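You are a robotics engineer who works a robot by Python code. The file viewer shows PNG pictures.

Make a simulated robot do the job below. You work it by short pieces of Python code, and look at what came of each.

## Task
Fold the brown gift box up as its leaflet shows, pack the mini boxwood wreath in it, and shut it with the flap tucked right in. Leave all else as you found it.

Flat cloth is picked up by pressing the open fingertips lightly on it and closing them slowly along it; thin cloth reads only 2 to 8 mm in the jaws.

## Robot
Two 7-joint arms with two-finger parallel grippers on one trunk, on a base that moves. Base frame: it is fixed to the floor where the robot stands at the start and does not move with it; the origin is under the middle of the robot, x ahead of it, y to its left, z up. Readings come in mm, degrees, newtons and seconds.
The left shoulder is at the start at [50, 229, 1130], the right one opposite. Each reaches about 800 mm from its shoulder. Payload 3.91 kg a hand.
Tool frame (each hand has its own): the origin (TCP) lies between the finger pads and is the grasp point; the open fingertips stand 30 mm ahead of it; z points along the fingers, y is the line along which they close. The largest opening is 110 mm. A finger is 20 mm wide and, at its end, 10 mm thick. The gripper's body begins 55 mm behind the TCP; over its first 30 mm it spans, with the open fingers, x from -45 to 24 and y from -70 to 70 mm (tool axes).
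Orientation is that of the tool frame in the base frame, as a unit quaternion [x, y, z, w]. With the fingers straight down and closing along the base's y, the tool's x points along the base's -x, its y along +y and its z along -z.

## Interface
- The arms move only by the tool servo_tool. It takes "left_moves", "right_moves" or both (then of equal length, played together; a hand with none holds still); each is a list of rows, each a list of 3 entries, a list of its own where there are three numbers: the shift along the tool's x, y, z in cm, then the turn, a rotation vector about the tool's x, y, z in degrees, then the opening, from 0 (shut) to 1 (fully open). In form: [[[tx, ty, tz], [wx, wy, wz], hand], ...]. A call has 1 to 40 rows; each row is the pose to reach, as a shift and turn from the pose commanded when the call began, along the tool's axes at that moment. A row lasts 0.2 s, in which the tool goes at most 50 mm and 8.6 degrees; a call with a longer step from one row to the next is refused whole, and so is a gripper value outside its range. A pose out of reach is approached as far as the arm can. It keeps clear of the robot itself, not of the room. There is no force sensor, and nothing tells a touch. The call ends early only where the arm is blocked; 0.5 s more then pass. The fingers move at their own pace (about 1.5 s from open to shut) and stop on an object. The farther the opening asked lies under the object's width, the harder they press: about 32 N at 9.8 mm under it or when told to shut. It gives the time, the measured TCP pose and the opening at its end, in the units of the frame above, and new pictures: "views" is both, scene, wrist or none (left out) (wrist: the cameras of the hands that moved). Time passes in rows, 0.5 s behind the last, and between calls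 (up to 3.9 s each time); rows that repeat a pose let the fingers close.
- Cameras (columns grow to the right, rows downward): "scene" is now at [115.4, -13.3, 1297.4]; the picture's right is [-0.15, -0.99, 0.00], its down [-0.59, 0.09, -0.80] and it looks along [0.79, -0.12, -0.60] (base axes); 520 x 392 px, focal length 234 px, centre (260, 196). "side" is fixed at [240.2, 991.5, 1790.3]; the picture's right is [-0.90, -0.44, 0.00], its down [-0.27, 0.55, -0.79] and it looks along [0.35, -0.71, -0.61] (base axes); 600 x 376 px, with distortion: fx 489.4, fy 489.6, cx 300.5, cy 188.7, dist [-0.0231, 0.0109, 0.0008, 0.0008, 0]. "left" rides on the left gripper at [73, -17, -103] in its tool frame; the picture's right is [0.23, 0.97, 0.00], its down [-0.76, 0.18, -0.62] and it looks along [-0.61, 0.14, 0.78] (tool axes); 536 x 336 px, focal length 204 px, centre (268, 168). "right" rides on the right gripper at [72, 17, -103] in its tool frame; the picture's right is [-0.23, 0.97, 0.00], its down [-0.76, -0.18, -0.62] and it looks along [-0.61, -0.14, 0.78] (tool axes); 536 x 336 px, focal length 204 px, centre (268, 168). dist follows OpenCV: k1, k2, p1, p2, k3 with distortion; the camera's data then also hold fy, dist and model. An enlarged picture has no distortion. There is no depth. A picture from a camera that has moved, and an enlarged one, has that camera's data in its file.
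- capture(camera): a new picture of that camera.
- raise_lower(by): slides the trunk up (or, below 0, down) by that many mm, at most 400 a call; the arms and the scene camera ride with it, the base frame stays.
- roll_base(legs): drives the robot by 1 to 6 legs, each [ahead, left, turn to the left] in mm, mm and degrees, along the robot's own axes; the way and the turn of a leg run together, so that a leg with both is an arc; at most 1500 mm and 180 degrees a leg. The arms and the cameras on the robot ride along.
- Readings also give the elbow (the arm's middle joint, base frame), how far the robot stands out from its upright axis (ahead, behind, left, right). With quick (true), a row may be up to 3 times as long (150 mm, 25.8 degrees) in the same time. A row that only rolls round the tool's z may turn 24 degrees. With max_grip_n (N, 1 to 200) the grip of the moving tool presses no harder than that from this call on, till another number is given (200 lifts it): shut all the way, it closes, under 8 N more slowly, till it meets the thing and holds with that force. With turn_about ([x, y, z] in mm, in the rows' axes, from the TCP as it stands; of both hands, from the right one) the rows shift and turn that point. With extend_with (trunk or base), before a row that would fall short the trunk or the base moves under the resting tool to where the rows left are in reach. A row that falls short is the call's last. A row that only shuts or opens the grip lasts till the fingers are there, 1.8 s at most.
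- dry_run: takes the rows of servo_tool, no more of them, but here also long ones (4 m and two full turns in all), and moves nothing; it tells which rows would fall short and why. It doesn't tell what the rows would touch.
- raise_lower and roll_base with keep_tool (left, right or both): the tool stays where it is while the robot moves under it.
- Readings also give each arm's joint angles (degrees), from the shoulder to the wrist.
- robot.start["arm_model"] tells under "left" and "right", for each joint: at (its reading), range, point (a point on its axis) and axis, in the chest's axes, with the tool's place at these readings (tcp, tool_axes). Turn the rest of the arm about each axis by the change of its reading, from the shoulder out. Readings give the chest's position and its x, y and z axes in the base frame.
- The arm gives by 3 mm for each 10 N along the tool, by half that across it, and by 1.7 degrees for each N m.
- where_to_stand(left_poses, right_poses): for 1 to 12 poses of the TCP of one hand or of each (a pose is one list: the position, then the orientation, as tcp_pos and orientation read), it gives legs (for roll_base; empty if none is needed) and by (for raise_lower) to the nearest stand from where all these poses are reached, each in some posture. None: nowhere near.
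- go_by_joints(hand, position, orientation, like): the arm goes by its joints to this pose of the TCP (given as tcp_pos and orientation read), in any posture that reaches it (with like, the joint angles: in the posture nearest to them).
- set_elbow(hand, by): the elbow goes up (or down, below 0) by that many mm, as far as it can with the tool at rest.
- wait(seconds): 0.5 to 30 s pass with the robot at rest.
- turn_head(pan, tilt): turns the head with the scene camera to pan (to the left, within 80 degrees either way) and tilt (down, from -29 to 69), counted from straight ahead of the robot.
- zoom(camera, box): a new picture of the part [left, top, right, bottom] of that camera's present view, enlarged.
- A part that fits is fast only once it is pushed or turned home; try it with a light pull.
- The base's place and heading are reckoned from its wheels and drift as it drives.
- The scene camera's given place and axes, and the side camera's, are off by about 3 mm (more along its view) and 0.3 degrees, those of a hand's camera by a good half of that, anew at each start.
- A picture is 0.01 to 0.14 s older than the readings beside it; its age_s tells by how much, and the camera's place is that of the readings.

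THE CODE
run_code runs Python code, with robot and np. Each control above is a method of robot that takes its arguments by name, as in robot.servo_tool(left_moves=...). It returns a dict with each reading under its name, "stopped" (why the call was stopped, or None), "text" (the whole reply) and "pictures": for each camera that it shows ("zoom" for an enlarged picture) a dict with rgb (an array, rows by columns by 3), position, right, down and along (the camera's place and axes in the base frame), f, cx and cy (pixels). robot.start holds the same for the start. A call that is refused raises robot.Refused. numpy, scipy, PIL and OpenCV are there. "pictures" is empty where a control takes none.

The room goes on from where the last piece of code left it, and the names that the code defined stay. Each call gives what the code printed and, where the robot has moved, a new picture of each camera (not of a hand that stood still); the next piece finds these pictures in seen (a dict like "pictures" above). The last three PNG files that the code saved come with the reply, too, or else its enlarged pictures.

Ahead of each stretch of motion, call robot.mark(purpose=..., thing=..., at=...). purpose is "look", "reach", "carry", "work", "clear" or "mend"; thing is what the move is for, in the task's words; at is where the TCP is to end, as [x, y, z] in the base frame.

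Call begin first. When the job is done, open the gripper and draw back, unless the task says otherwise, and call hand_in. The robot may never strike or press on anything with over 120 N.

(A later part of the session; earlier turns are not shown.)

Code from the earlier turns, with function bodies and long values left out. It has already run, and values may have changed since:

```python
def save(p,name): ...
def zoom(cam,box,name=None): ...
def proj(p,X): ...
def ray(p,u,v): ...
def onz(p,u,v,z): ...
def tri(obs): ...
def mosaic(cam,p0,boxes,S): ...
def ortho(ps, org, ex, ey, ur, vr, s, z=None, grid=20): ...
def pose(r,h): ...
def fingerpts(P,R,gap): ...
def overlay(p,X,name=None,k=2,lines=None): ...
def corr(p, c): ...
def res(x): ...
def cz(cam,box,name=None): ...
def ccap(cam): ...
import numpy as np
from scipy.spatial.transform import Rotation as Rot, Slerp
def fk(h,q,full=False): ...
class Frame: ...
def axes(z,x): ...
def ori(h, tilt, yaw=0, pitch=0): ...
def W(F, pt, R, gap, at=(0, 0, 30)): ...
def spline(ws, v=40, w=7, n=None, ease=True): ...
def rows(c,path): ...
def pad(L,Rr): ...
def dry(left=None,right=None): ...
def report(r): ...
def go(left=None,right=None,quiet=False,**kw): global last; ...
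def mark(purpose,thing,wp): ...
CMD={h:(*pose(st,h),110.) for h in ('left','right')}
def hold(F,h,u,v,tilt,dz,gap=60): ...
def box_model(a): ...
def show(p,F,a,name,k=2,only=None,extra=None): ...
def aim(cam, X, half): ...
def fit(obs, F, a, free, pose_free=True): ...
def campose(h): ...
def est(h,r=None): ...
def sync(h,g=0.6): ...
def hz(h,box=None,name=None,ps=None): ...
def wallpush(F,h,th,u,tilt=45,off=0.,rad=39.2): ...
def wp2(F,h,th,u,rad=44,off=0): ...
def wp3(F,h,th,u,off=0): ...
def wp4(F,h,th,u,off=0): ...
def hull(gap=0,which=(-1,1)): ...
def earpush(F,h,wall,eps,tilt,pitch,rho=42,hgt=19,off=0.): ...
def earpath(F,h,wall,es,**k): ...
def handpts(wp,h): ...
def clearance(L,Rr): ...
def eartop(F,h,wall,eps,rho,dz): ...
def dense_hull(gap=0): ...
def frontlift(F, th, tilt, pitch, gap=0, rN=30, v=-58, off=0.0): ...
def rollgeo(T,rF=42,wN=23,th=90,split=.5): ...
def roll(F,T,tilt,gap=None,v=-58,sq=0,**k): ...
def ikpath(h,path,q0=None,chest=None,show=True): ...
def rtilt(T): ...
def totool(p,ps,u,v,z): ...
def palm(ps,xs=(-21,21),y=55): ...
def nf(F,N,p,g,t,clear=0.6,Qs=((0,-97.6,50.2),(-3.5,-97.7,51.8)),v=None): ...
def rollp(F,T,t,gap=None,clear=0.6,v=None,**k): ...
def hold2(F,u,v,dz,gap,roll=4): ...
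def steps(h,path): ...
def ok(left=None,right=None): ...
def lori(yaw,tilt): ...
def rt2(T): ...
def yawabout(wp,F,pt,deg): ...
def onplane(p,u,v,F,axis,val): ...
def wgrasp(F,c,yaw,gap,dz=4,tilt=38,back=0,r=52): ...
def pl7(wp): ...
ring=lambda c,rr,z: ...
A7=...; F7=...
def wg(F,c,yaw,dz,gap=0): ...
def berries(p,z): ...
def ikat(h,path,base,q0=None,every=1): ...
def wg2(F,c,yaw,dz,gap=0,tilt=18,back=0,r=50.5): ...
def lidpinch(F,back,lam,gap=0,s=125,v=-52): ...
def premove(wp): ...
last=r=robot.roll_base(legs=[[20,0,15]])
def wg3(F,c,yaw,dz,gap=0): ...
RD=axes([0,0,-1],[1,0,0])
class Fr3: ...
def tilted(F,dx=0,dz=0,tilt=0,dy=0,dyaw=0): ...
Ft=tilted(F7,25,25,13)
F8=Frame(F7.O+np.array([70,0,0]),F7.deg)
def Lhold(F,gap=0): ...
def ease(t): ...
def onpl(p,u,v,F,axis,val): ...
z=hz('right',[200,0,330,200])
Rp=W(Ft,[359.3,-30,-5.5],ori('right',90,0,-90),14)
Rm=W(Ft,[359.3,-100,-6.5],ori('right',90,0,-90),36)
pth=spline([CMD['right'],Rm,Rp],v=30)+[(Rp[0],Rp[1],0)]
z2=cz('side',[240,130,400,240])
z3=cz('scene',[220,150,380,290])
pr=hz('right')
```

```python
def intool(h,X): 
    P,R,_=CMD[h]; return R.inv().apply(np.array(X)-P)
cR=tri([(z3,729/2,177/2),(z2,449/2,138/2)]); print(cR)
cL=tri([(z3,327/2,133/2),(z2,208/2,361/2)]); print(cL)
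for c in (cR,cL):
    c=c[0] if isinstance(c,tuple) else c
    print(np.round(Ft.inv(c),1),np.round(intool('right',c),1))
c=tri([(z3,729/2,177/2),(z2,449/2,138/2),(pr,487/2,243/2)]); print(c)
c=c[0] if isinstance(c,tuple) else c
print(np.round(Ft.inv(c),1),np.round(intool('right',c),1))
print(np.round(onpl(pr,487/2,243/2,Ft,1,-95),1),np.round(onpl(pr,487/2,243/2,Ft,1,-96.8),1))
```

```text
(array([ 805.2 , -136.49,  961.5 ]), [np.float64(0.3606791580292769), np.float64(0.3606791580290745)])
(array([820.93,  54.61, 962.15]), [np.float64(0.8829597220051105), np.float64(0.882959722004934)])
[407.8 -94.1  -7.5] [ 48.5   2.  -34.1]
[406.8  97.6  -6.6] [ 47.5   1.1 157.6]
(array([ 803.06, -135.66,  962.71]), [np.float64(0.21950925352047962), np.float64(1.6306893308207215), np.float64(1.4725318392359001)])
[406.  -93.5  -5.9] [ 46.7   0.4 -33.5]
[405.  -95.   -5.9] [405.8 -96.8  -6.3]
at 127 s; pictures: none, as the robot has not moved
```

```python
UB=179.0; SP=126.7
def hinge(back): return np.array([UB+53.3*np.cos(np.radians(back)),-1+53.3*np.sin(np.radians(back))])
def Rhold(F,back,lam,gap=0,dn=0,v=-30):
    l=np.radians(lam); q=hinge(back)+SP*np.array([np.cos(l),np.sin(l)])+dn*np.array([-np.sin(l),np.cos(l)])
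    return W(F,[q[0],v,q[1]],ori('right',90,0,lam-90),gap)
PL=[];PR=[]
N=17
for t in np.linspace(0,1,N+1)[1:]:
    e=ease(t); ex=min(1,e/0.85)
    Fk=tilted(F7,25+45*ease(ex)*0.5+45*ex*0.5,25*(1-e**2.5),13*(1-e))
    PL.append(Lhold(Fk)); PR.append(Rhold(Fk,89*e,91*e,dn=-4.5*(1-e)**2+0.3*0))
print(ok(left=PL,right=PR))
print([round(float(np.min(clearance(a,b))),1) if not isinstance(clearance(a,b),tuple) else clearance(a,b) for a,b in zip(PL[::4],PR[::4])])
print(F8.inv(handpts(PL[-1],'left')).max(0))
```

```text
deg [0.1, 0.3, 0.5, 0.7, 0.9, 1.0, 1.1, 1.2, 1.2, 1.2, 1.1, 1.0, 0.9, 0.7, 0.5, 0.3, 0.1] mm [0, 1, 2, 3, 4, 6, 7, 8, 8, 8, 7, 6, 5, 4, 3, 2, 1]
deg [0.7, 2.0, 3.2, 4.3, 5.3, 6.1, 6.7, 7.1, 7.2, 7.1, 6.7, 6.1, 5.3, 4.3, 3.2, 2.0, 0.7] mm [2, 5, 8, 11, 13, 14, 14, 14, 14, 14, 15, 15, 15, 14, 11, 7, 2]
DRY 17 rows: every row is in reach
True
Traceback (most recent call last):
  File "code79", line 14, in <module>
    print([round(float(np.min(clearance(a,b))),1) if not isinstance(clearance(a,b),tuple) else clearance(a,b) for a,b in zip(PL[::4],PR[::4])])
                                                                    ~~~~~~~~~^^^^^
TypeError: can only concatenate tuple (not "list") to tuple
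at 127 s; pictures: scene, side
```

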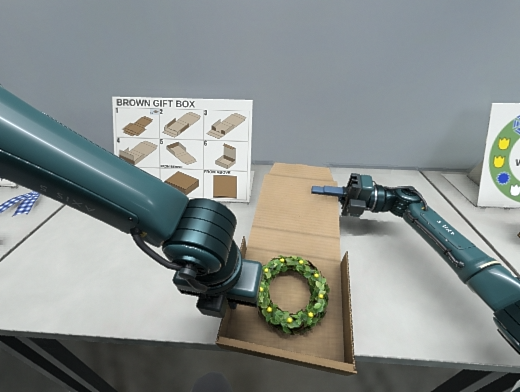

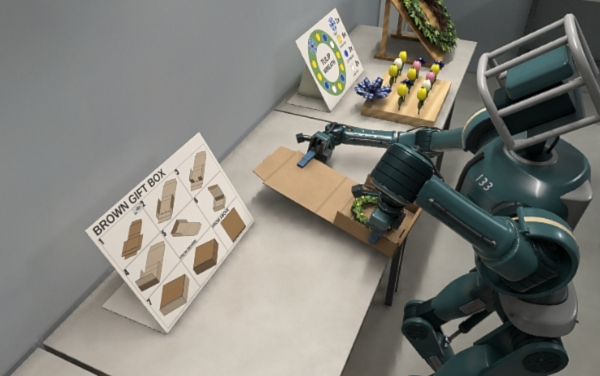

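```python
print(clearance(PL,PR))
hp=F8.inv(handpts(PL[-1],'left')); print(hp.max(0),hp.min(0))
print(np.round(hp[hp[:,0]>150],0))
```

```text
[266. 262. 255. 246. 235. 222. 207. 191. 176. 162. 149. 139. 132. 126.
 117. 111. 110.]
[162.  156.2 275. ] [15.  36.2 20. ]
[[152. 132. 185.]
 [152. 132. 175.]
 [152. 132. 165.]
 [152. 132. 155.]
 [152. 132. 145.]
 [162. 132. 185.]
 [162. 132. 175.]
 [162. 132. 165.]
 [162. 132. 155.]
 [162. 132. 145.]
 [152. 123. 185.]
 [152. 123. 175.]
 [152. 123. 165.]
 [152. 123. 155.]
 [152. 123. 145.]
 [162. 123. 185.]
 [162. 123. 175.]
 [162. 123. 165.]
 [162. 123. 155.]
 [162. 123. 145.]
 [152. 113. 185.]
 [152. 113. 175.]
 [152. 113. 165.]
 [152. 113. 155.]
 [152. 113. 145.]
 [162. 113. 185.]
 [162. 113. 175.]
 [162. 113. 165.]
 [162. 113. 155.]
 [162. 113. 145.]
 [152. 104. 185.]
 [152. 104. 175.]
 [152. 104. 165.]
 [152. 104. 155.]
 [152. 104. 145.]
 [162. 104. 185.]
 [162. 104. 175.]
 [162. 104. 165.]
 [162. 104. 155.]
 [162. 104. 145.]
 [152.  94. 185.]
 [152.  94. 175.]
 [152.  94. 165.]
 [152.  94. 155.]
 [152.  94. 145.]
 [162.  94. 185.]
 [162.  94. 175.]
 [162.  94. 165.]
 [162.  94. 155.]
 [162.  94. 145.]]
at 127 s; pictures: none, as the robot has not moved
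```

```python
mark('work','back wall and lid of the gift box',PR[-1])
r=go(left=PL,right=PR)
F8=Frame(F7.O+np.array([70,0,0]),F7.deg)
A8=dict(A7,back=89,lid=2,flap=0)
ps=ccap('scene'); pd=ccap('side')
z3=cz('scene',[190,100,400,340]); show(z3,F8,A8,'c.png',k=2)
z2=cz('side',[270,110,450,260]); show(z2,F8,A8,'b.png',k=2)
```

```text
left tcp [528.9  86.4 903.1] err [-0.3   3.48  1.  ] rot err [ 0.01  0.23 -0.22] gap 2.1 q [113.8, 5.5, -122.2, 102.2, -69.3, 58.1, 64.1] elbow [422.0, 321.0, 1244.6]
right tcp [ 634.4  -83.2 1034.3] err [ 1.69 -0.16  3.23] rot err [-0.04 -0.66 -0.4 ] gap 2.5 q [11.2, 49.1, -3.8, 111.6, -53.1, 53.4, -64.2] elbow [373.8, -419.0, 933.1]
t 130.6 stopped None chest [152.3, 2.0, 1129.9]
at 131 s; pictures: scene, right, left, side, c.png, b.png
```

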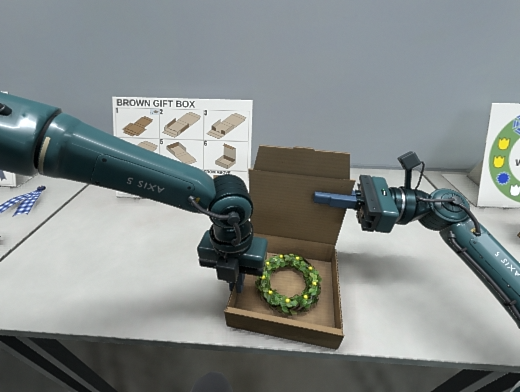

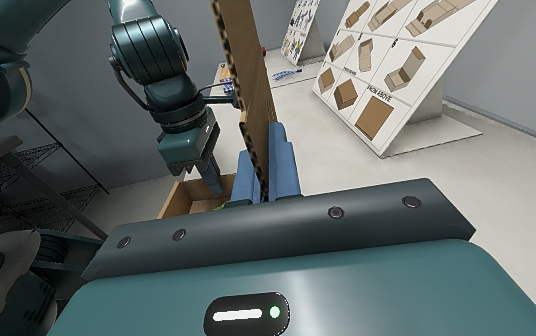

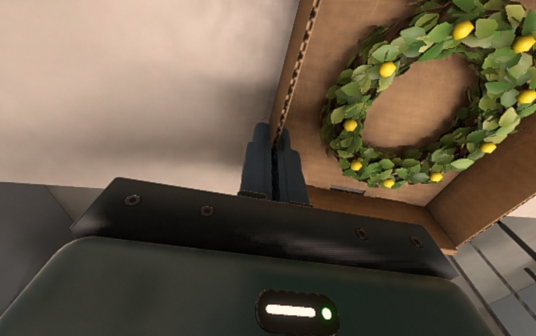

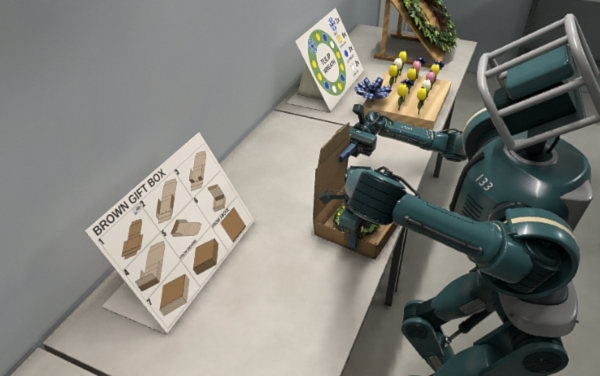

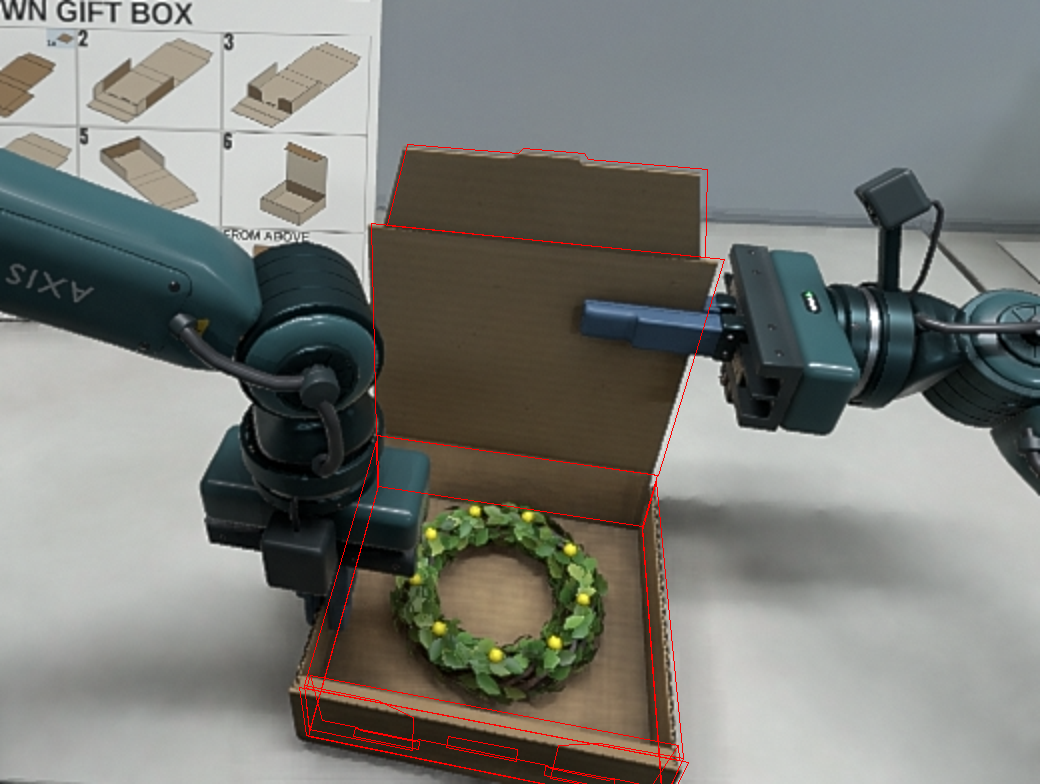

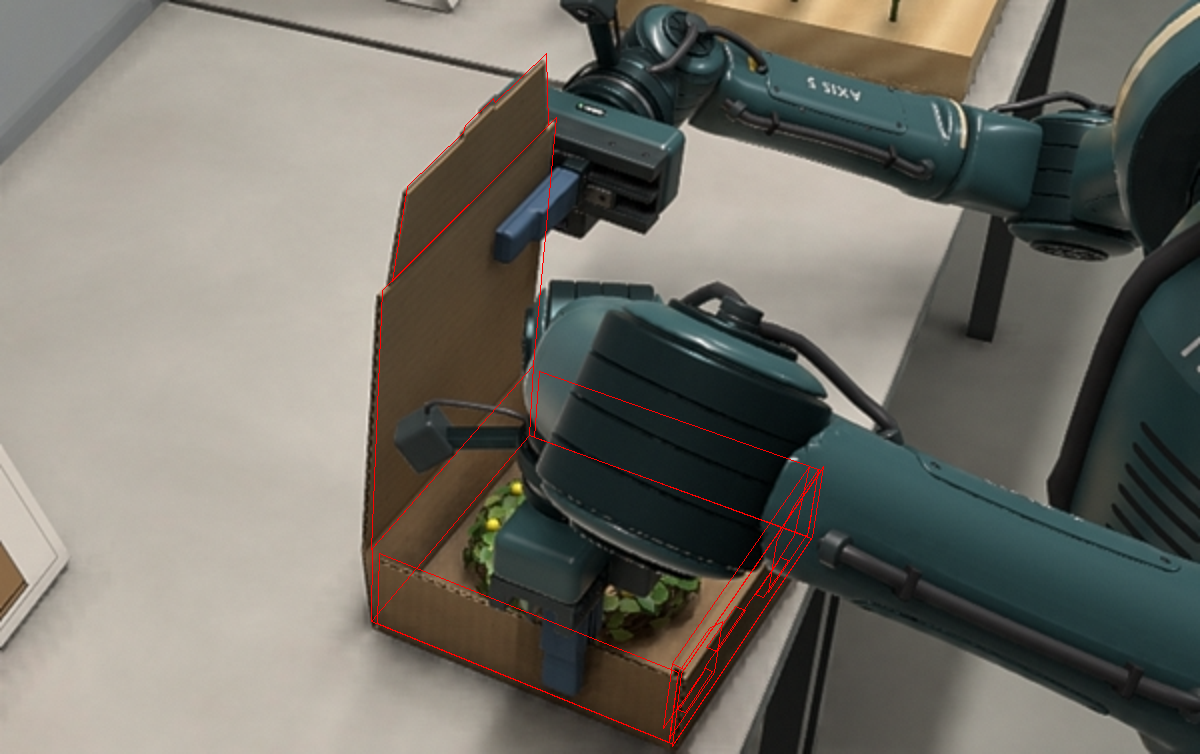

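```python
Image=__import__('PIL.Image').Image
Image.fromarray(z3['rgb']).resize((1040,784),Image.BICUBIC).save('c.png')
za=cz('scene',[210,230,370,350]); show(za,F8,A8,'a.png',k=2)
zb=cz('side',[300,180,400,262]); show(zb,F8,A8,'b.png',k=2)
print(np.round(dense_hull(0).min(0)),np.round(dense_hull(0).max(0)),len(dense_hull(0)))
H0=hull(0); print(np.round(H0[:20],1))
print(ori('left',40,0,0).as_matrix().round(2)); print(ori('left',40,0,30).as_matrix().round(2))
```

```text
[-10. -14. -39.] [10. 14. 30.] 288
[[ -9.5  -0.   30. ]
 [ -9.5  -6.5  30. ]
 [ -9.5  -0.   27. ]
 [ -9.5  -9.3  27. ]
 [ -9.5  -0.   20. ]
 [ -9.5  -9.7  20. ]
 [ -9.5  -0.   12. ]
 [ -9.5 -10.   12. ]
 [ -9.5  -0.    9. ]
 [ -9.5 -14.3   9. ]
 [ -9.5  -0.    0. ]
 [ -9.5 -14.3   0. ]
 [ -9.5  -0.  -10. ]
 [ -9.5 -14.3 -10. ]
 [ -9.5  -0.  -20. ]
 [ -9.5 -14.3 -20. ]
 [ -9.5  -0.  -35. ]
 [ -9.5 -14.3 -35. ]
 [  9.5  -0.   30. ]
 [  9.5  -6.5  30. ]]
[[ 0.   -1.    0.  ]
 [-0.77  0.   -0.64]
 [ 0.64  0.   -0.77]]
[[-0.32 -0.87  0.38]
 [-0.77  0.   -0.64]
 [ 0.56 -0.5  -0.66]]
at 131 s; pictures: c.png, a.png, b.png
```

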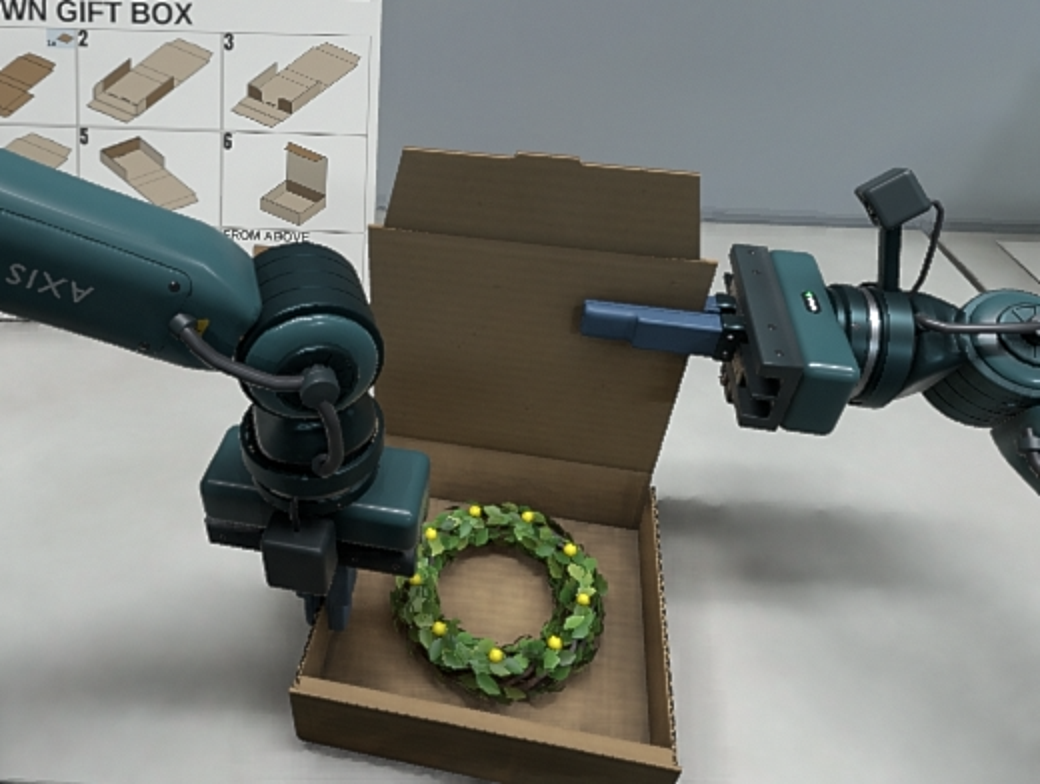

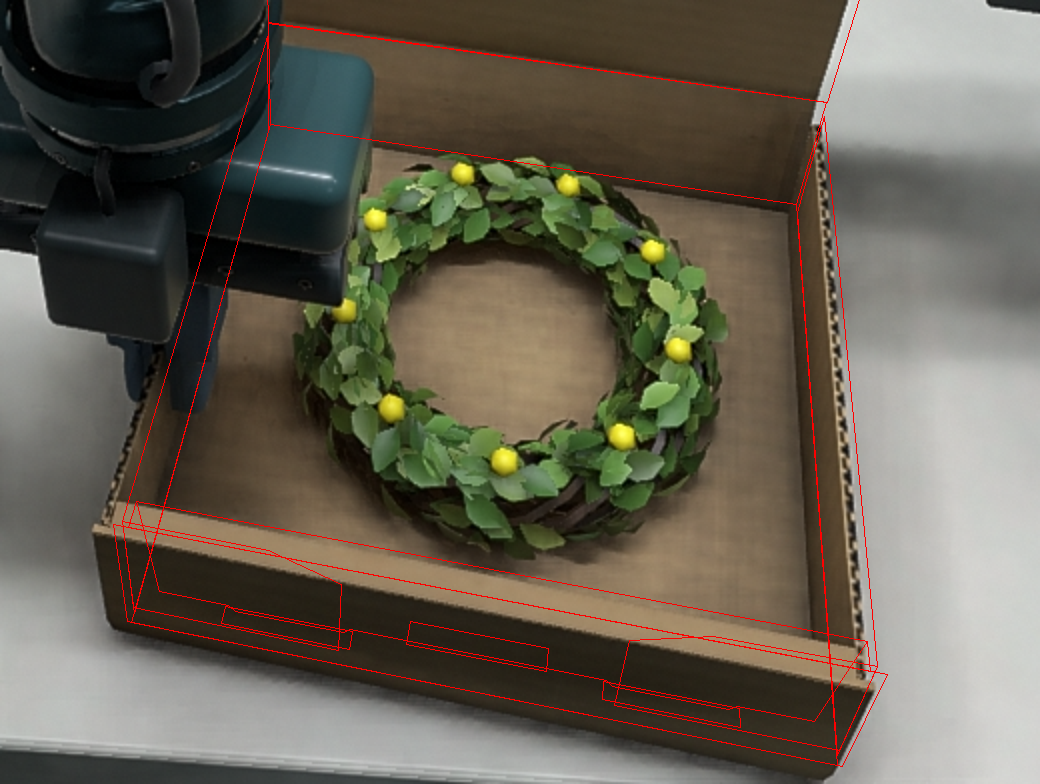

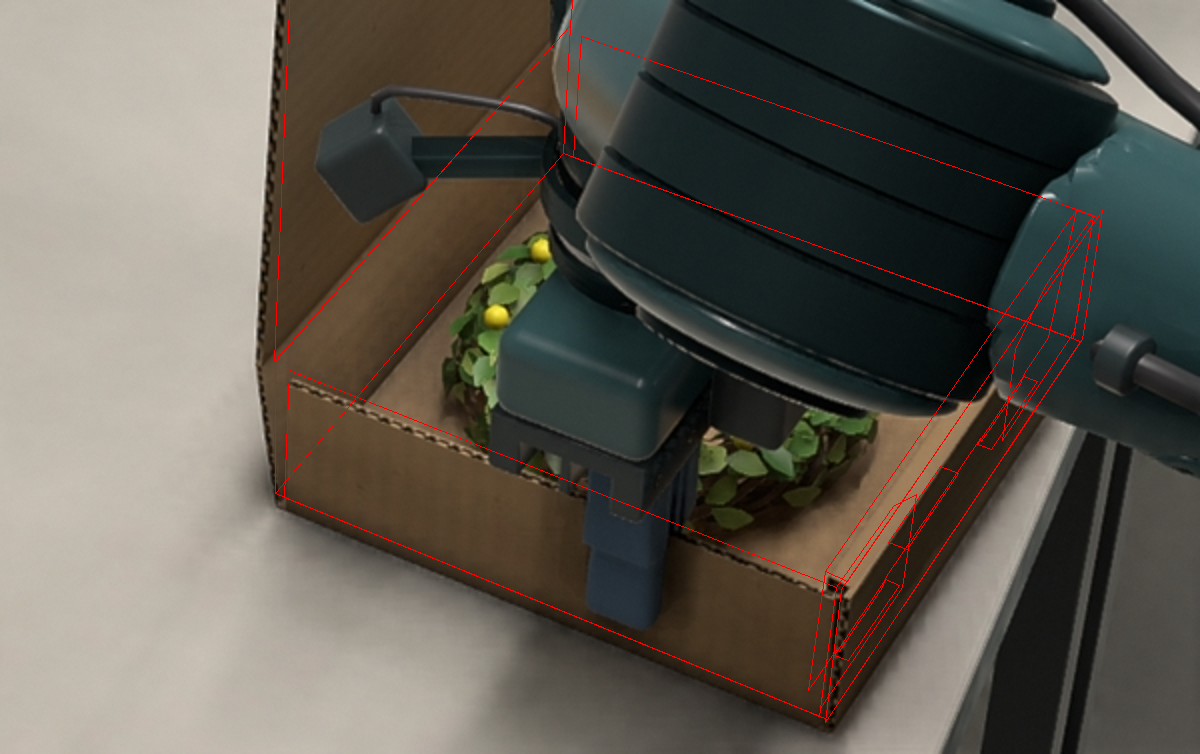

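```python
obs=[(za,'front',2,95/2,529/2),(za,'front',1,873/2,688/2),(za,'front',3,113/2,627/2),(za,'front',0,828/2,776/2),(za,'wallR',2,817/2,124/2),
     (zb,'wallL',2,291/2,381/2),(zb,'base',2,280/2,504/2),(zb,'front',3,831/2,729/2),(zb,'front',2,846/2,592/2),(zb,'back',2,260/2,365/2),
     (z3,'lid',1,716/2,262/2),(z3,'lid',2,369/2,228/2),(z2,'lid',2,378/2,296/2),(z2,'lid',1,553/2,122/2),(z3,'flap',1,700/2,173/2),(z3,'flap',6,403/2,148/2)]
res=fit(obs,F8,A8,['back','lid','flap'])
print(res)
```

```text
fit O [458.19  -3.77 852.1 ] deg -5.21 {'back': np.float64(81.4), 'lid': np.float64(10.9), 'flap': np.float64(1.7)} res mm [1.08 0.51 0.66 0.56 0.71 0.51 0.7  1.52 2.63 0.75 1.6  2.86 0.79 0.68
 0.72 1.39]
(<Frame object at 0x7f4a42cb5430>, {'wallL': np.float64(90.63605583677834), 'earL': 90, 'wallR': np.float64(90.73248715497517), 'earR': 90, 'front': np.float64(90.40998117373017), 'b1': 88, 'b2': 90, 'back': np.float64(81.42110852857927), 'lid': np.float64(10.856660387203755), 'flap': np.float64(1.709940181330627)})
at 131 s; pictures: none, as the robot has not moved
```

```python
F9,A9=res
def measured(h,r=None):
    r=r or last
    return np.array(r[h+'_tcp_pos']),Rot.from_quat(r[h+'_orientation'])
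for nm,(P,R) in (('meas',measured('right')),('cmd',CMD['right'][:2])):
    tip=F9.inv(P+R.apply([0,0,30])); b=np.radians(A9['back']); l=np.radians(A9['back']+A9['lid'])
    H=np.array([181+53.3*np.cos(b),-1+53.3*np.sin(b)]); d=tip[[0,2]]-H
    ax=(F9.R.inv()*R).as_matrix()
    print(nm,'tip',tip.round(1),'s %.1f dn %.1f'%(d@[np.cos(l),np.sin(l)],d@[-np.sin(l),np.cos(l)]),'lam %.1f'%np.degrees(np.arctan2(ax[2,0],ax[0,0])),'z axis',ax[:,2].round(3))
for nm,(P,R) in (('meas',measured('left')),('cmd',CMD['left'][:2])):
    print(nm,F9.inv(P+R.apply([0,0,30])).round(1),(F9.R.inv()*R).as_matrix()[:,2].round(3))
pr=hz('right'); show(pr,F9,A9,'a.png')
pl_=hz('left'); show(pl_,F9,A9,'b.png')
```

```text
meas tip [182.8 -33.1 182.2] s 130.6 dn 0.9 lam 91.7 z axis [0. 1. 0.]
cmd tip [180.9 -33.1 179. ] s 127.5 dn 3.0 lam 91.0 z axis [-0.  1.  0.]
meas [62.1 96.2 21. ] [-0. -0. -1.]
cmd [62.9 92.8 20. ] [ 0.  0. -1.]
at 131 s; pictures: a.png, b.png
```

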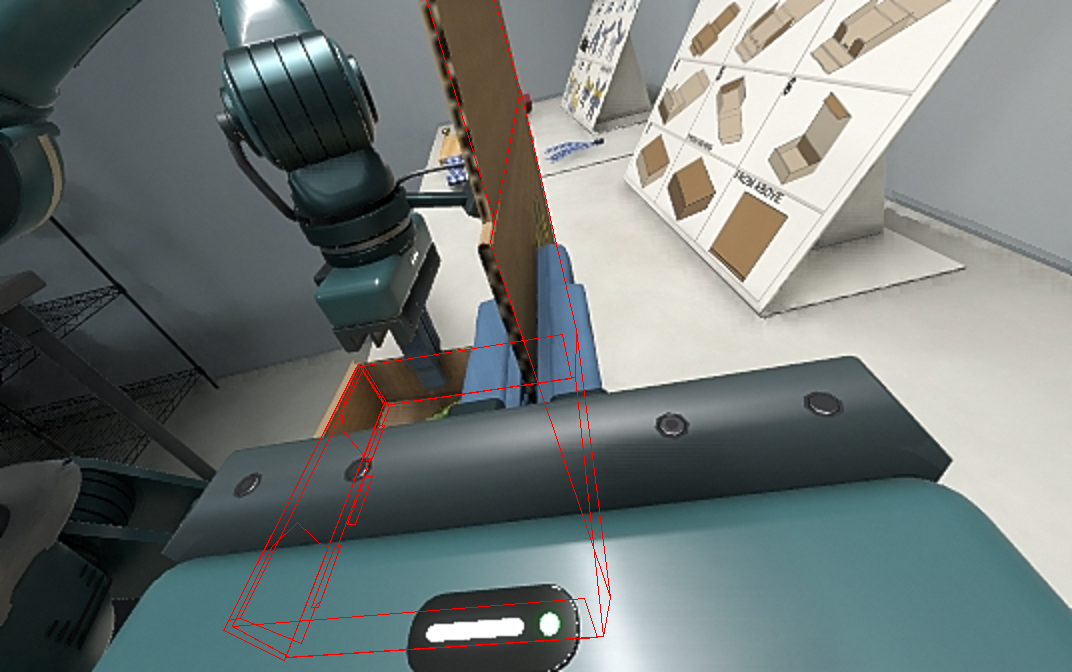

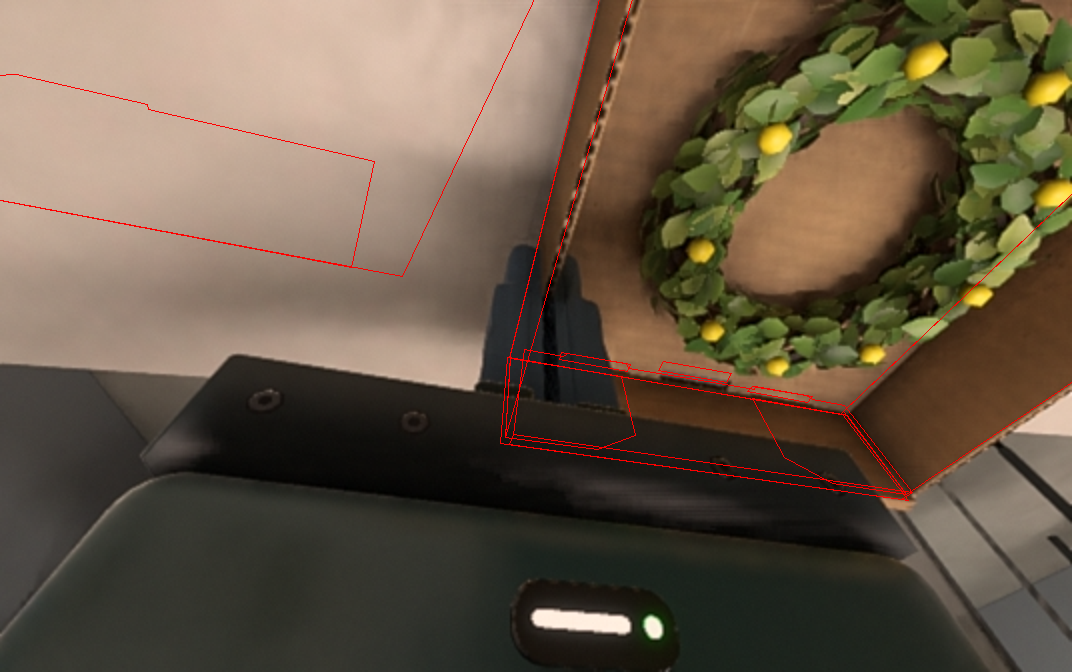

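```python
UB=181.0; SP=129.0
def Rh(back,lam,gap=0,F=None,v=-33,dn=0.5): return Rhold(F or F9,back,lam,gap,dn=dn,v=v)
def ev(a): a=np.radians(a); return np.array([np.cos(a),0,np.sin(a)])
def crease(back,lam):
    h=hinge(back); return np.array([h[0],0,h[1]])+(SP+47)*ev(lam)
def paneldist(X,O,d,L,hw):
    n=np.array([-d[2],0,d[0]]); Y=X-O; s=Y@d; t=Y@n; v=np.abs(X[:,1])
    return np.sqrt(np.maximum(0,np.maximum(-s,s-L))**2+t**2+np.maximum(0,v-hw)**2)-1
DH=dense_hull(0)
def Lflap(back,lam,phi,pitch,tilt=40,rho=36,v=-15,off=0,F=None):
    F=F or F9; R=ori('left',tilt,0,pitch); C=crease(back,lam); d=ev(lam+phi); m=ev(lam+phi-90)
    tipH=DH[DH[:,2]>=20]-[0,0,26]; Q=R.apply(tipH); i=np.argmin(Q@m)
    c=C+rho*d+(1+off-Q[i]@m)*m; c[1]=v
    return W(F,c,R,0,at=(0,0,26)), rho+Q[i]@d
def chk(wp,back,lam,phi,F=None):
    F=F or F9
    X=F.inv(handpts(wp,'left')); T=F.inv(wp[0]+wp[1].apply(DH)); C=crease(back,lam); h=hinge(back); H=np.array([h[0],0,h[1]])
    body=np.vstack([X[(wp[1].inv().apply(F.p(X)-wp[0]))[:,2]<15],T[DH[:,2]<15]])
    A=np.vstack([X,T])
    return 'flap tip %.1f body %.1f lid %.1f'%(paneldist(T,C,ev(lam+phi),54,87).min(),paneldist(body,C,ev(lam+phi),54,87).min(),paneldist(A,H,ev(lam),SP+47,97).min())
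B0,L0=62,112
pf=lambda phi: np.interp(phi,[0,50,150],[-5,0,38])
PF=[]
for phi in range(0,151,15):
    wp,rc=Lflap(B0,L0,phi,pf(phi)); PF.append(wp)
    print(phi,'tip',F9.inv(wp[0]+wp[1].apply([0,0,30])).round(0),'contact r %.1f'%rc,chk(wp,B0,L0,phi),clearance([wp],[Rh(B0,L0)]))
```

```text
0 tip [138. -18. 244.] contact r 34.1 flap tip 0.0 body 1.8 lid 27.6 [67.]
15 tip [128. -18. 242.] contact r 36.8 flap tip 0.0 body 5.2 lid 26.4 [68.]
30 tip [119. -18. 238.] contact r 38.0 flap tip -0.0 body 8.6 lid 25.8 [68.]
45 tip [112. -18. 231.] contact r 38.5 flap tip 0.0 body 10.7 lid 25.4 [65.]
60 tip [106. -18. 222.] contact r 40.5 flap tip 0.0 body 12.0 lid 25.3 [61.]
75 tip [104. -18. 212.] contact r 42.1 flap tip 0.0 body 12.9 lid 25.7 [56.]
90 tip [103. -18. 203.] contact r 30.6 flap tip 0.0 body 12.5 lid 25.4 [51.]
105 tip [105. -18. 194.] contact r 32.3 flap tip 0.0 body 11.6 lid 23.9 [45.]
120 tip [110. -18. 186.] contact r 34.1 flap tip 0.0 body 10.3 lid 22.5 [39.]
135 tip [116. -18. 178.] contact r 33.7 flap tip -0.0 body 8.8 lid 20.3 [32.]
150 tip [125. -18. 173.] contact r 35.6 flap tip -0.0 body 6.6 lid 16.0 [25.]
at 131 s; pictures: none, as the robot has not moved
```

```python
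from scipy.spatial.transform import Slerp
def sl(Ra,Rb,t): return Slerp([0,1],Rot.concatenate([Ra,Rb]))([t])[0]
def blend(a,b,t): return (a[0]*(1-t)+b[0]*t, sl(a[1],b[1],t), a[2]*(1-t)+b[2]*t)
# 1) ease the back wall
R1=[]
for t in ease(np.linspace(0,1,5))[1:]:
    a=Rh(81.4+(62-81.4)*t,91+5*t); a0=Rh(81.4,91); 
    R1.append((a[0]+(CMD['right'][0]-a0[0])*(1-t), sl(CMD['right'][1]*a0[1].inv(),Rot.identity(),t)*a[1],0))
Lk=W(F9,[62.5,95,20],RD,0); Lk=(Lk[0],CMD['left'][1],0)
L1=[blend(CMD['left'],Lk,t) for t in (0.25,0.5,0.75,1)]
L1=[(a[0],a[1],0) for a in L1]
# 2) left lets go and goes round
Rg=ori('left',40,0,-5)
pre=Lflap(B0,L0,0,-5,off=7)[0]
ws=[(Lk[0],Lk[1],18),W(F9,[62,96,66],RD,18),W(F9,[66,125,150],sl(RD,Rg,0.3),10),W(F9,[105,135,235],sl(RD,Rg,0.65),0),W(F9,[152,75,268],sl(RD,Rg,0.95),0),pre]
L2=spline(ws,v=38,w=7.5)
n=len(L2); print(n)
lam2=[96+(L0-96)*ease(np.clip((i-5)/6,0,1)) for i in range(n)]
R2=[Rh(B0,l) for l in lam2]
for i,(a,l) in enumerate(zip(L2,lam2)):
    print(i,F9.inv(a[0]+a[1].apply([0,0,30])).round(0),'g %.0f lam %.0f'%(a[2],l),chk(a,B0,l,2),clearance([a],[R2[i]]))
q=ikat('left',L2+PF,(151,2.7,14.5),every=2)
```

```text
20
0 [62. 95. 37.] g 18 lam 96 flap tip 162.1 body 29.7 lid 24.2 [119.]
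1 [62. 96. 67.] g 18 lam 96 flap tip 143.0 body 22.0 lid 22.6 [120.]
2 [ 62. 100.  89.] g 17 lam 96 flap tip 132.2 body 21.8 lid 24.7 [126.]
3 [ 63. 108. 108.] g 16 lam 96 flap tip 127.0 body 26.3 lid 32.3 [140.]
4 [ 64. 116. 124.] g 13 lam 96 flap tip 126.2 body 32.2 lid 49.9 [157.]
5 [ 65. 123. 141.] g 11 lam 96 flap tip 127.2 body 37.6 lid 69.0 [173.]
6 [ 67. 126. 158.] g 9 lam 97 flap tip 121.8 body 45.6 lid 85.7 [184.]
7 [ 72. 129. 176.] g 7 lam 100 flap tip 106.9 body 56.6 lid 101.1 [180.]
8 [ 79. 132. 193.] g 4 lam 104 flap tip 86.6 body 75.3 lid 81.3 [176.]
9 [ 88. 134. 210.] g 2 lam 108 flap tip 66.0 body 67.5 lid 61.8 [174.]
10 [ 97. 135. 225.] g 1 lam 111 flap tip 49.8 body 52.2 lid 51.3 [175.]
11 [106. 135. 236.] g 0 lam 112 flap tip 41.1 body 46.0 lid 50.1 [177.]
12 [117. 130. 246.] g 0 lam 112 flap tip 32.4 body 40.6 lid 49.7 [175.]
13 [130. 118. 255.] g 0 lam 112 flap tip 22.8 body 34.4 lid 49.8 [168.]
14 [142. 103. 263.] g 0 lam 112 flap tip 22.0 body 32.9 lid 48.7 [158.]
15 [150.  84. 267.] g 0 lam 112 flap tip 22.1 body 30.1 lid 52.0 [146.]
16 [152.  64. 267.] g 0 lam 112 flap tip 23.6 body 27.8 lid 52.1 [132.]
17 [151.  36. 262.] g 0 lam 112 flap tip 20.8 body 23.8 lid 46.8 [110.]
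18 [148.   1. 253.] g 0 lam 112 flap tip 13.6 body 15.9 lid 37.1 [81.]
19 [144. -18. 247.] g 0 lam 112 flap tip 8.2 body 10.5 lid 30.7 [68.]
0 [ 115.    6. -121.  102.  -68.   60.   63.] err 0.0 elbow [ 414.  323. 1253.]
2 [ 120.   10. -117.  103.  -63.   64.   58.] err 0.0 elbow [ 396.  339. 1277.]
4 [ 122.   18. -114.  107.  -62.   63.   42.] err 0.0 elbow [ 372.  379. 1283.]
6 [ 123.   25. -111.  107.  -59.   63.   25.] err 0.0 elbow [ 351.  411. 1280.]
8 [ 122.   29. -107.  103.  -54.   65.    8.] err 0.0 elbow [ 342.  425. 1275.]
10 [ 121.   29. -104.   96.  -49.   69.  -10.] err 0.0 elbow [ 343.  429. 1268.]
12 [ 118.   27. -101.   87.  -44.   72.  -27.] err 0.0 elbow [ 356.  422. 1259.]
14 [114.  21. -97.  76. -38.  76. -43.] err 0.0 elbow [ 383.  393. 1249.]
16 [112.  14. -96.  69. -36.  77. -51.] err 0.0 elbow [ 402.  363. 1244.]
18 [111.   8. -95.  70. -36.  72. -50.] err 0.0 elbow [ 417.  330. 1240.]
20 [111.   7. -96.  73. -37.  68. -48.] err 0.0 elbow [ 419.  326. 1239.]
22 [112.  11. -96.  82. -39.  63. -46.] err 0.0 elbow [ 410.  345. 1244.]
24 [113.  14. -97.  91. -45.  54. -44.] err 0.0 elbow [ 401.  364. 1245.]
26 [ 114.   18. -100.  102.  -57.   42.  -40.] err 0.0 elbow [ 391.  380. 1248.]
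28 [ 115.   19. -106.  109.  -73.   30.  -32.] err 0.0 elbow [ 386.  386. 1252.]
30 [ 113.   19. -108.  113. -103.   24.  -14.] err 0.0 elbow [ 389.  388. 1242.]
at 131 s; pictures: none, as the robot has not moved
```

```python
ws=[(Lk[0],Lk[1],18),W(F9,[62,96,66],RD,18),W(F9,[66,125,150],sl(RD,Rg,0.28),10),W(F9,[105,132,235],sl(RD,Rg,0.58),0),W(F9,[150,72,267],sl(RD,Rg,0.85),0),pre]
L2=spline(ws,v=44,w=8.0)
n=len(L2); print(n)
lam2=[96+(L0-96)*ease(np.clip((i-4)/6,0,1)) for i in range(n)]
R2=[Rh(B0,l) for l in lam2]
for i,(a,l) in enumerate(zip(L2,lam2)):
    print(i,F9.inv(a[0]+a[1].apply([0,0,30])).round(0),'g %.0f lam %.0f'%(a[2],l),chk(a,B0,l,2))
LL=L1+[(Lk[0],Lk[1],18)]+L2; RR=R1+[R1[-1]]+R2
good=ok(left=LL,right=RR); print(good)
```

```text
18
0 [62. 95. 39.] g 18 lam 96 flap tip 161.1 body 28.8 lid 24.1
1 [62. 96. 70.] g 18 lam 96 flap tip 141.3 body 21.7 lid 23.0
2 [ 62. 101.  93.] g 17 lam 96 flap tip 130.7 body 22.3 lid 24.7
3 [ 63. 110. 112.] g 15 lam 96 flap tip 126.3 body 27.7 lid 35.9
4 [ 64. 119. 130.] g 13 lam 96 flap tip 126.3 body 33.5 lid 55.3
5 [ 66. 125. 147.] g 10 lam 97 flap tip 123.5 body 36.9 lid 74.2
6 [ 69. 127. 167.] g 8 lam 100 flap tip 110.3 body 46.1 lid 92.7
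7 [ 77. 129. 188.] g 5 lam 104 flap tip 88.9 body 67.3 lid 83.8
8 [ 87. 131. 209.] g 2 lam 108 flap tip 65.7 body 66.1 lid 61.4
9 [ 98. 132. 226.] g 0 lam 111 flap tip 46.3 body 47.9 lid 49.5
10 [108. 131. 238.] g 0 lam 112 flap tip 36.3 body 40.7 lid 48.4
11 [120. 124. 249.] g 0 lam 112 flap tip 25.6 body 33.8 lid 48.1
12 [134. 109. 258.] g 0 lam 112 flap tip 18.2 body 29.2 lid 47.5
13 [146.  90. 265.] g 0 lam 112 flap tip 17.7 body 26.8 lid 49.1
14 [150.  69. 267.] g 0 lam 112 flap tip 20.6 body 26.0 lid 52.0
15 [150.  40. 263.] g 0 lam 112 flap tip 19.3 body 23.0 lid 47.8
16 [147.   3. 253.] g 0 lam 112 flap tip 13.3 body 15.4 lid 37.6
17 [144. -18. 247.] g 0 lam 112 flap tip 8.2 body 10.5 lid 30.7
deg [0.0, 0.0, 0.0, 0.0, 0.0, 0.0, 0.2, 3.4, 6.8, 8.1, 7.4, 6.1, 6.2, 6.3, 6.3, 6.1, 6.3, 6.4, 6.3, 5.9, 5.5, 5.3, 2.6] mm [1, 1, 1, 1, 0, 19, 31, 23, 22, 20, 19, 20, 22, 22, 20, 16, 18, 22, 22, 21, 28, 38, 21]
deg [0.7, 1.8, 1.8, 0.7, 0.0, 0.0, 0.0, 0.0, 0.0, 0.0, 1.1, 2.9, 4.0, 4.0, 2.9, 1.1, 0.0, 0.0, 0.0, 0.0, 0.0, 0.0, 0.0] mm [2, 4, 4, 2, 0, 0, 0, 0, 0, 0, 2, 7, 9, 9, 7, 2, 0, 0, 0, 0, 0, 0, 0]
DRY 23 rows: every row is in reach
True
at 131 s; pictures: scene, side
```

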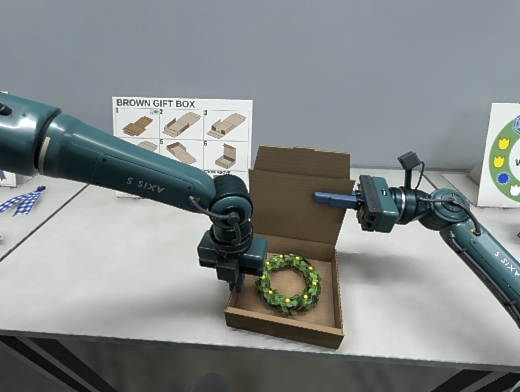

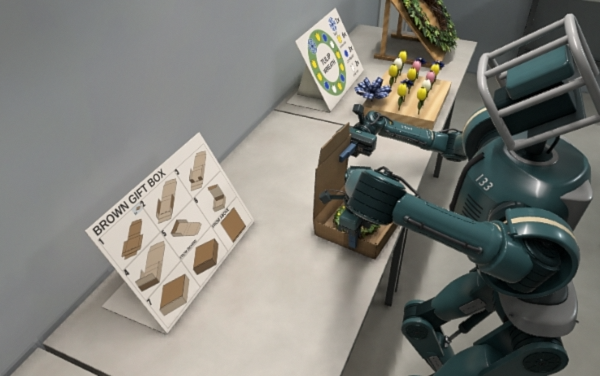

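```python
mark('work','back wall of the gift box',R1[-1])
r=go(left=L1+[(Lk[0],Lk[1],18)],right=R1+[R1[-1]])
if r['left_finger_gap']>12 and not r['stopped']:
    mark('reach','flap of the gift box',pre)
    r=go(left=L2,right=R2)
A9b=dict(A9,back=62,lid=50,flap=0)
z3=cz('scene',[190,100,400,360]); show(z3,F9,A9b,'c.png',k=2)
z2=cz('side',[270,110,450,270]); show(z2,F9,A9b,'b.png',k=2)
pr=hz('right'); show(pr,F9,A9b,'a.png')
```

```text
left tcp [528.9  84.6 902.9] err [-0.15 -0.57  0.8 ] rot err [-0.01 -0.11  0.01] gap 18.2 q [113.8, 5.5, -122.2, 102.1, -69.5, 58.0, 64.2] elbow [422.0, 321.0, 1244.6]
right tcp [ 643.9  -82.8 1028.1] err [0.18 1.14 1.7 ] rot err [ 0.06  0.37 -0.08] gap 2.3 q [13.0, 47.3, -4.5, 108.8, -53.9, 55.4, -68.8] elbow [380.1, -410.2, 928.9]
t 131.8 stopped None chest [153.3, 2.3, 1129.0]
left tcp [ 603.7  -11.8 1122. ] err [-0.38  3.54  0.16] rot err [ 0.07  0.13 -0.38] gap 0.2 q [103.5, 6.8, -84.1, 71.6, -48.8, 74.6, -42.7] elbow [431.6, 328.2, 1203.6]
right tcp [ 609.2  -78.8 1018.1] err [0.14 1.98 0.52] rot err [-0.02 -0.28 -0.17] gap 2.4 q [4.5, 44.8, 0.9, 115.9, -57.6, 54.9, -83.8] elbow [349.6, -412.2, 913.2]
t 135.9 stopped None chest [154.4, 2.4, 1130.6]
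at 136 s; pictures: scene, right, left, side, c.png, b.png, a.png
```

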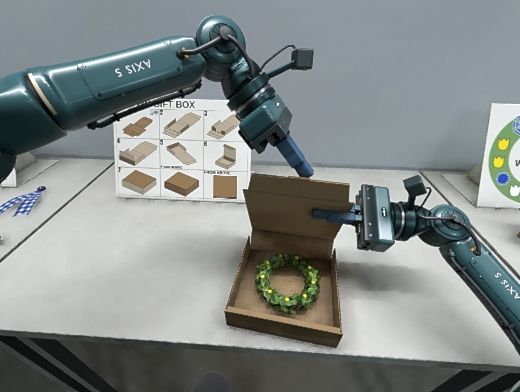

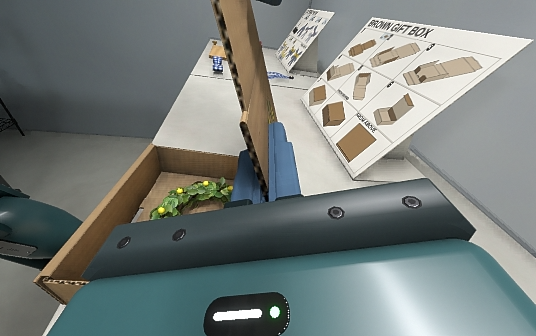

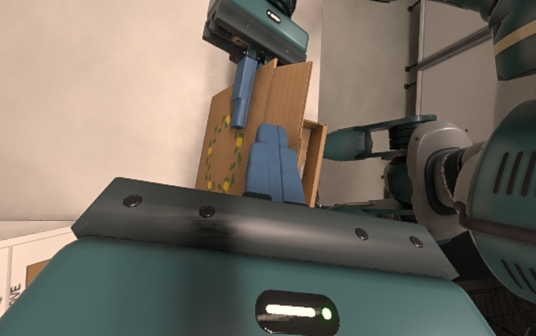

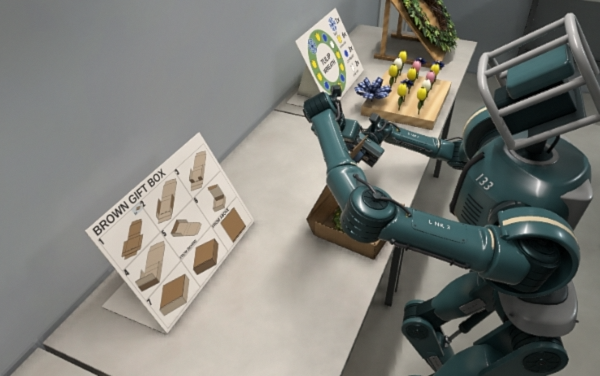

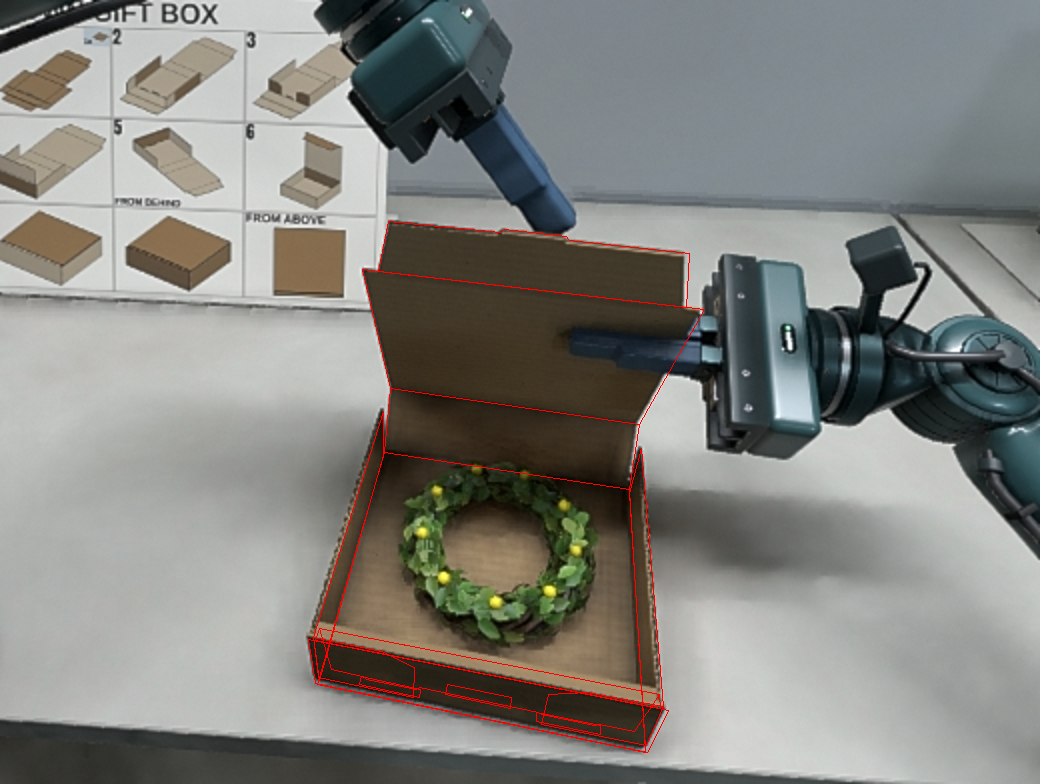

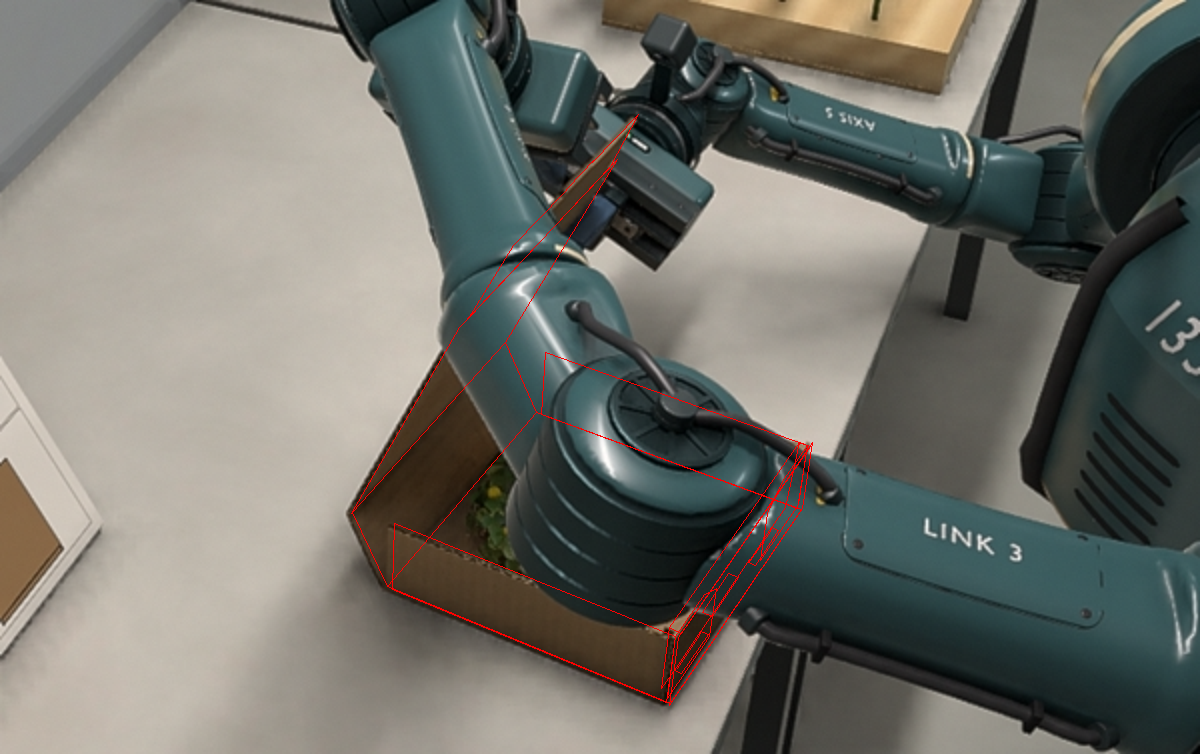

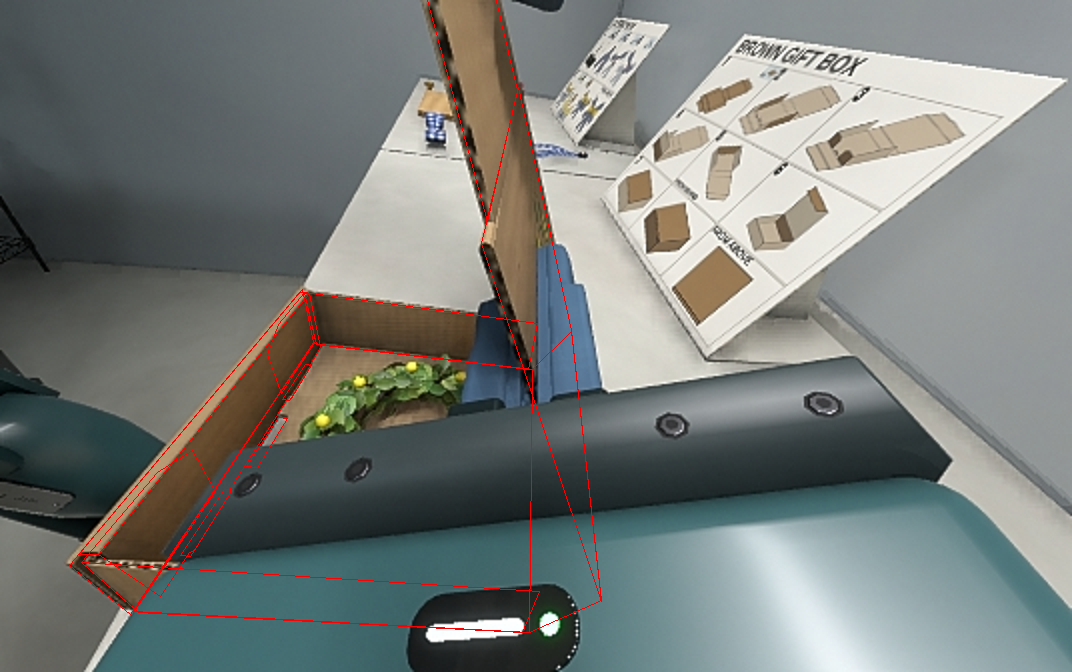

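```python
pl_=hz('left',[160,20,400,220]); show(pl_,F9,A9b,'a.png')
obs=[(z3,'lid',1,698/2,311/2),(z3,'lid',2,363/2,270/2),(z3,'flap',1,686/2,254/2),(z3,'flap',6,388/2,223/2)]
c=tri([(z3,698/2,311/2),(pr,487/2,243/2)]); print(c, F9.inv(c[0]), crease(62,112))
def crease(back,lam):
    h=hinge(back); return np.array([h[0],0,h[1]])+174.5*ev(lam)
phis=[0,8,19,31,44,57,70,83,96,108,120,131,140,146,149]
PF=[Lflap(B0,L0,p,pf(p))[0] for p in phis]
print(ok(left=PF)); print(clearance(PF,[R2[-1]]*len(PF)))
```

```text
(array([ 590.65, -109.91, 1057.7 ]), [np.float64(0.24911267455369224), np.float64(0.24911267455362443)]) [141.54 -93.69 205.6 ] [140.09   0.   209.25]
deg [0.0, 0.8, 1.1, 1.2, 1.3, 3.3, 4.9, 4.9, 4.9, 4.6, 4.6, 4.2, 3.4, 2.3, 1.1] mm [7, 5, 8, 9, 9, 10, 10, 9, 8, 8, 8, 7, 6, 4, 2]
DRY 15 rows: every row is in reach
True
[65. 66. 67. 66. 64. 61. 56. 52. 47. 43. 38. 33. 29. 26. 24.]
at 136 s; pictures: scene, side, a.png
```

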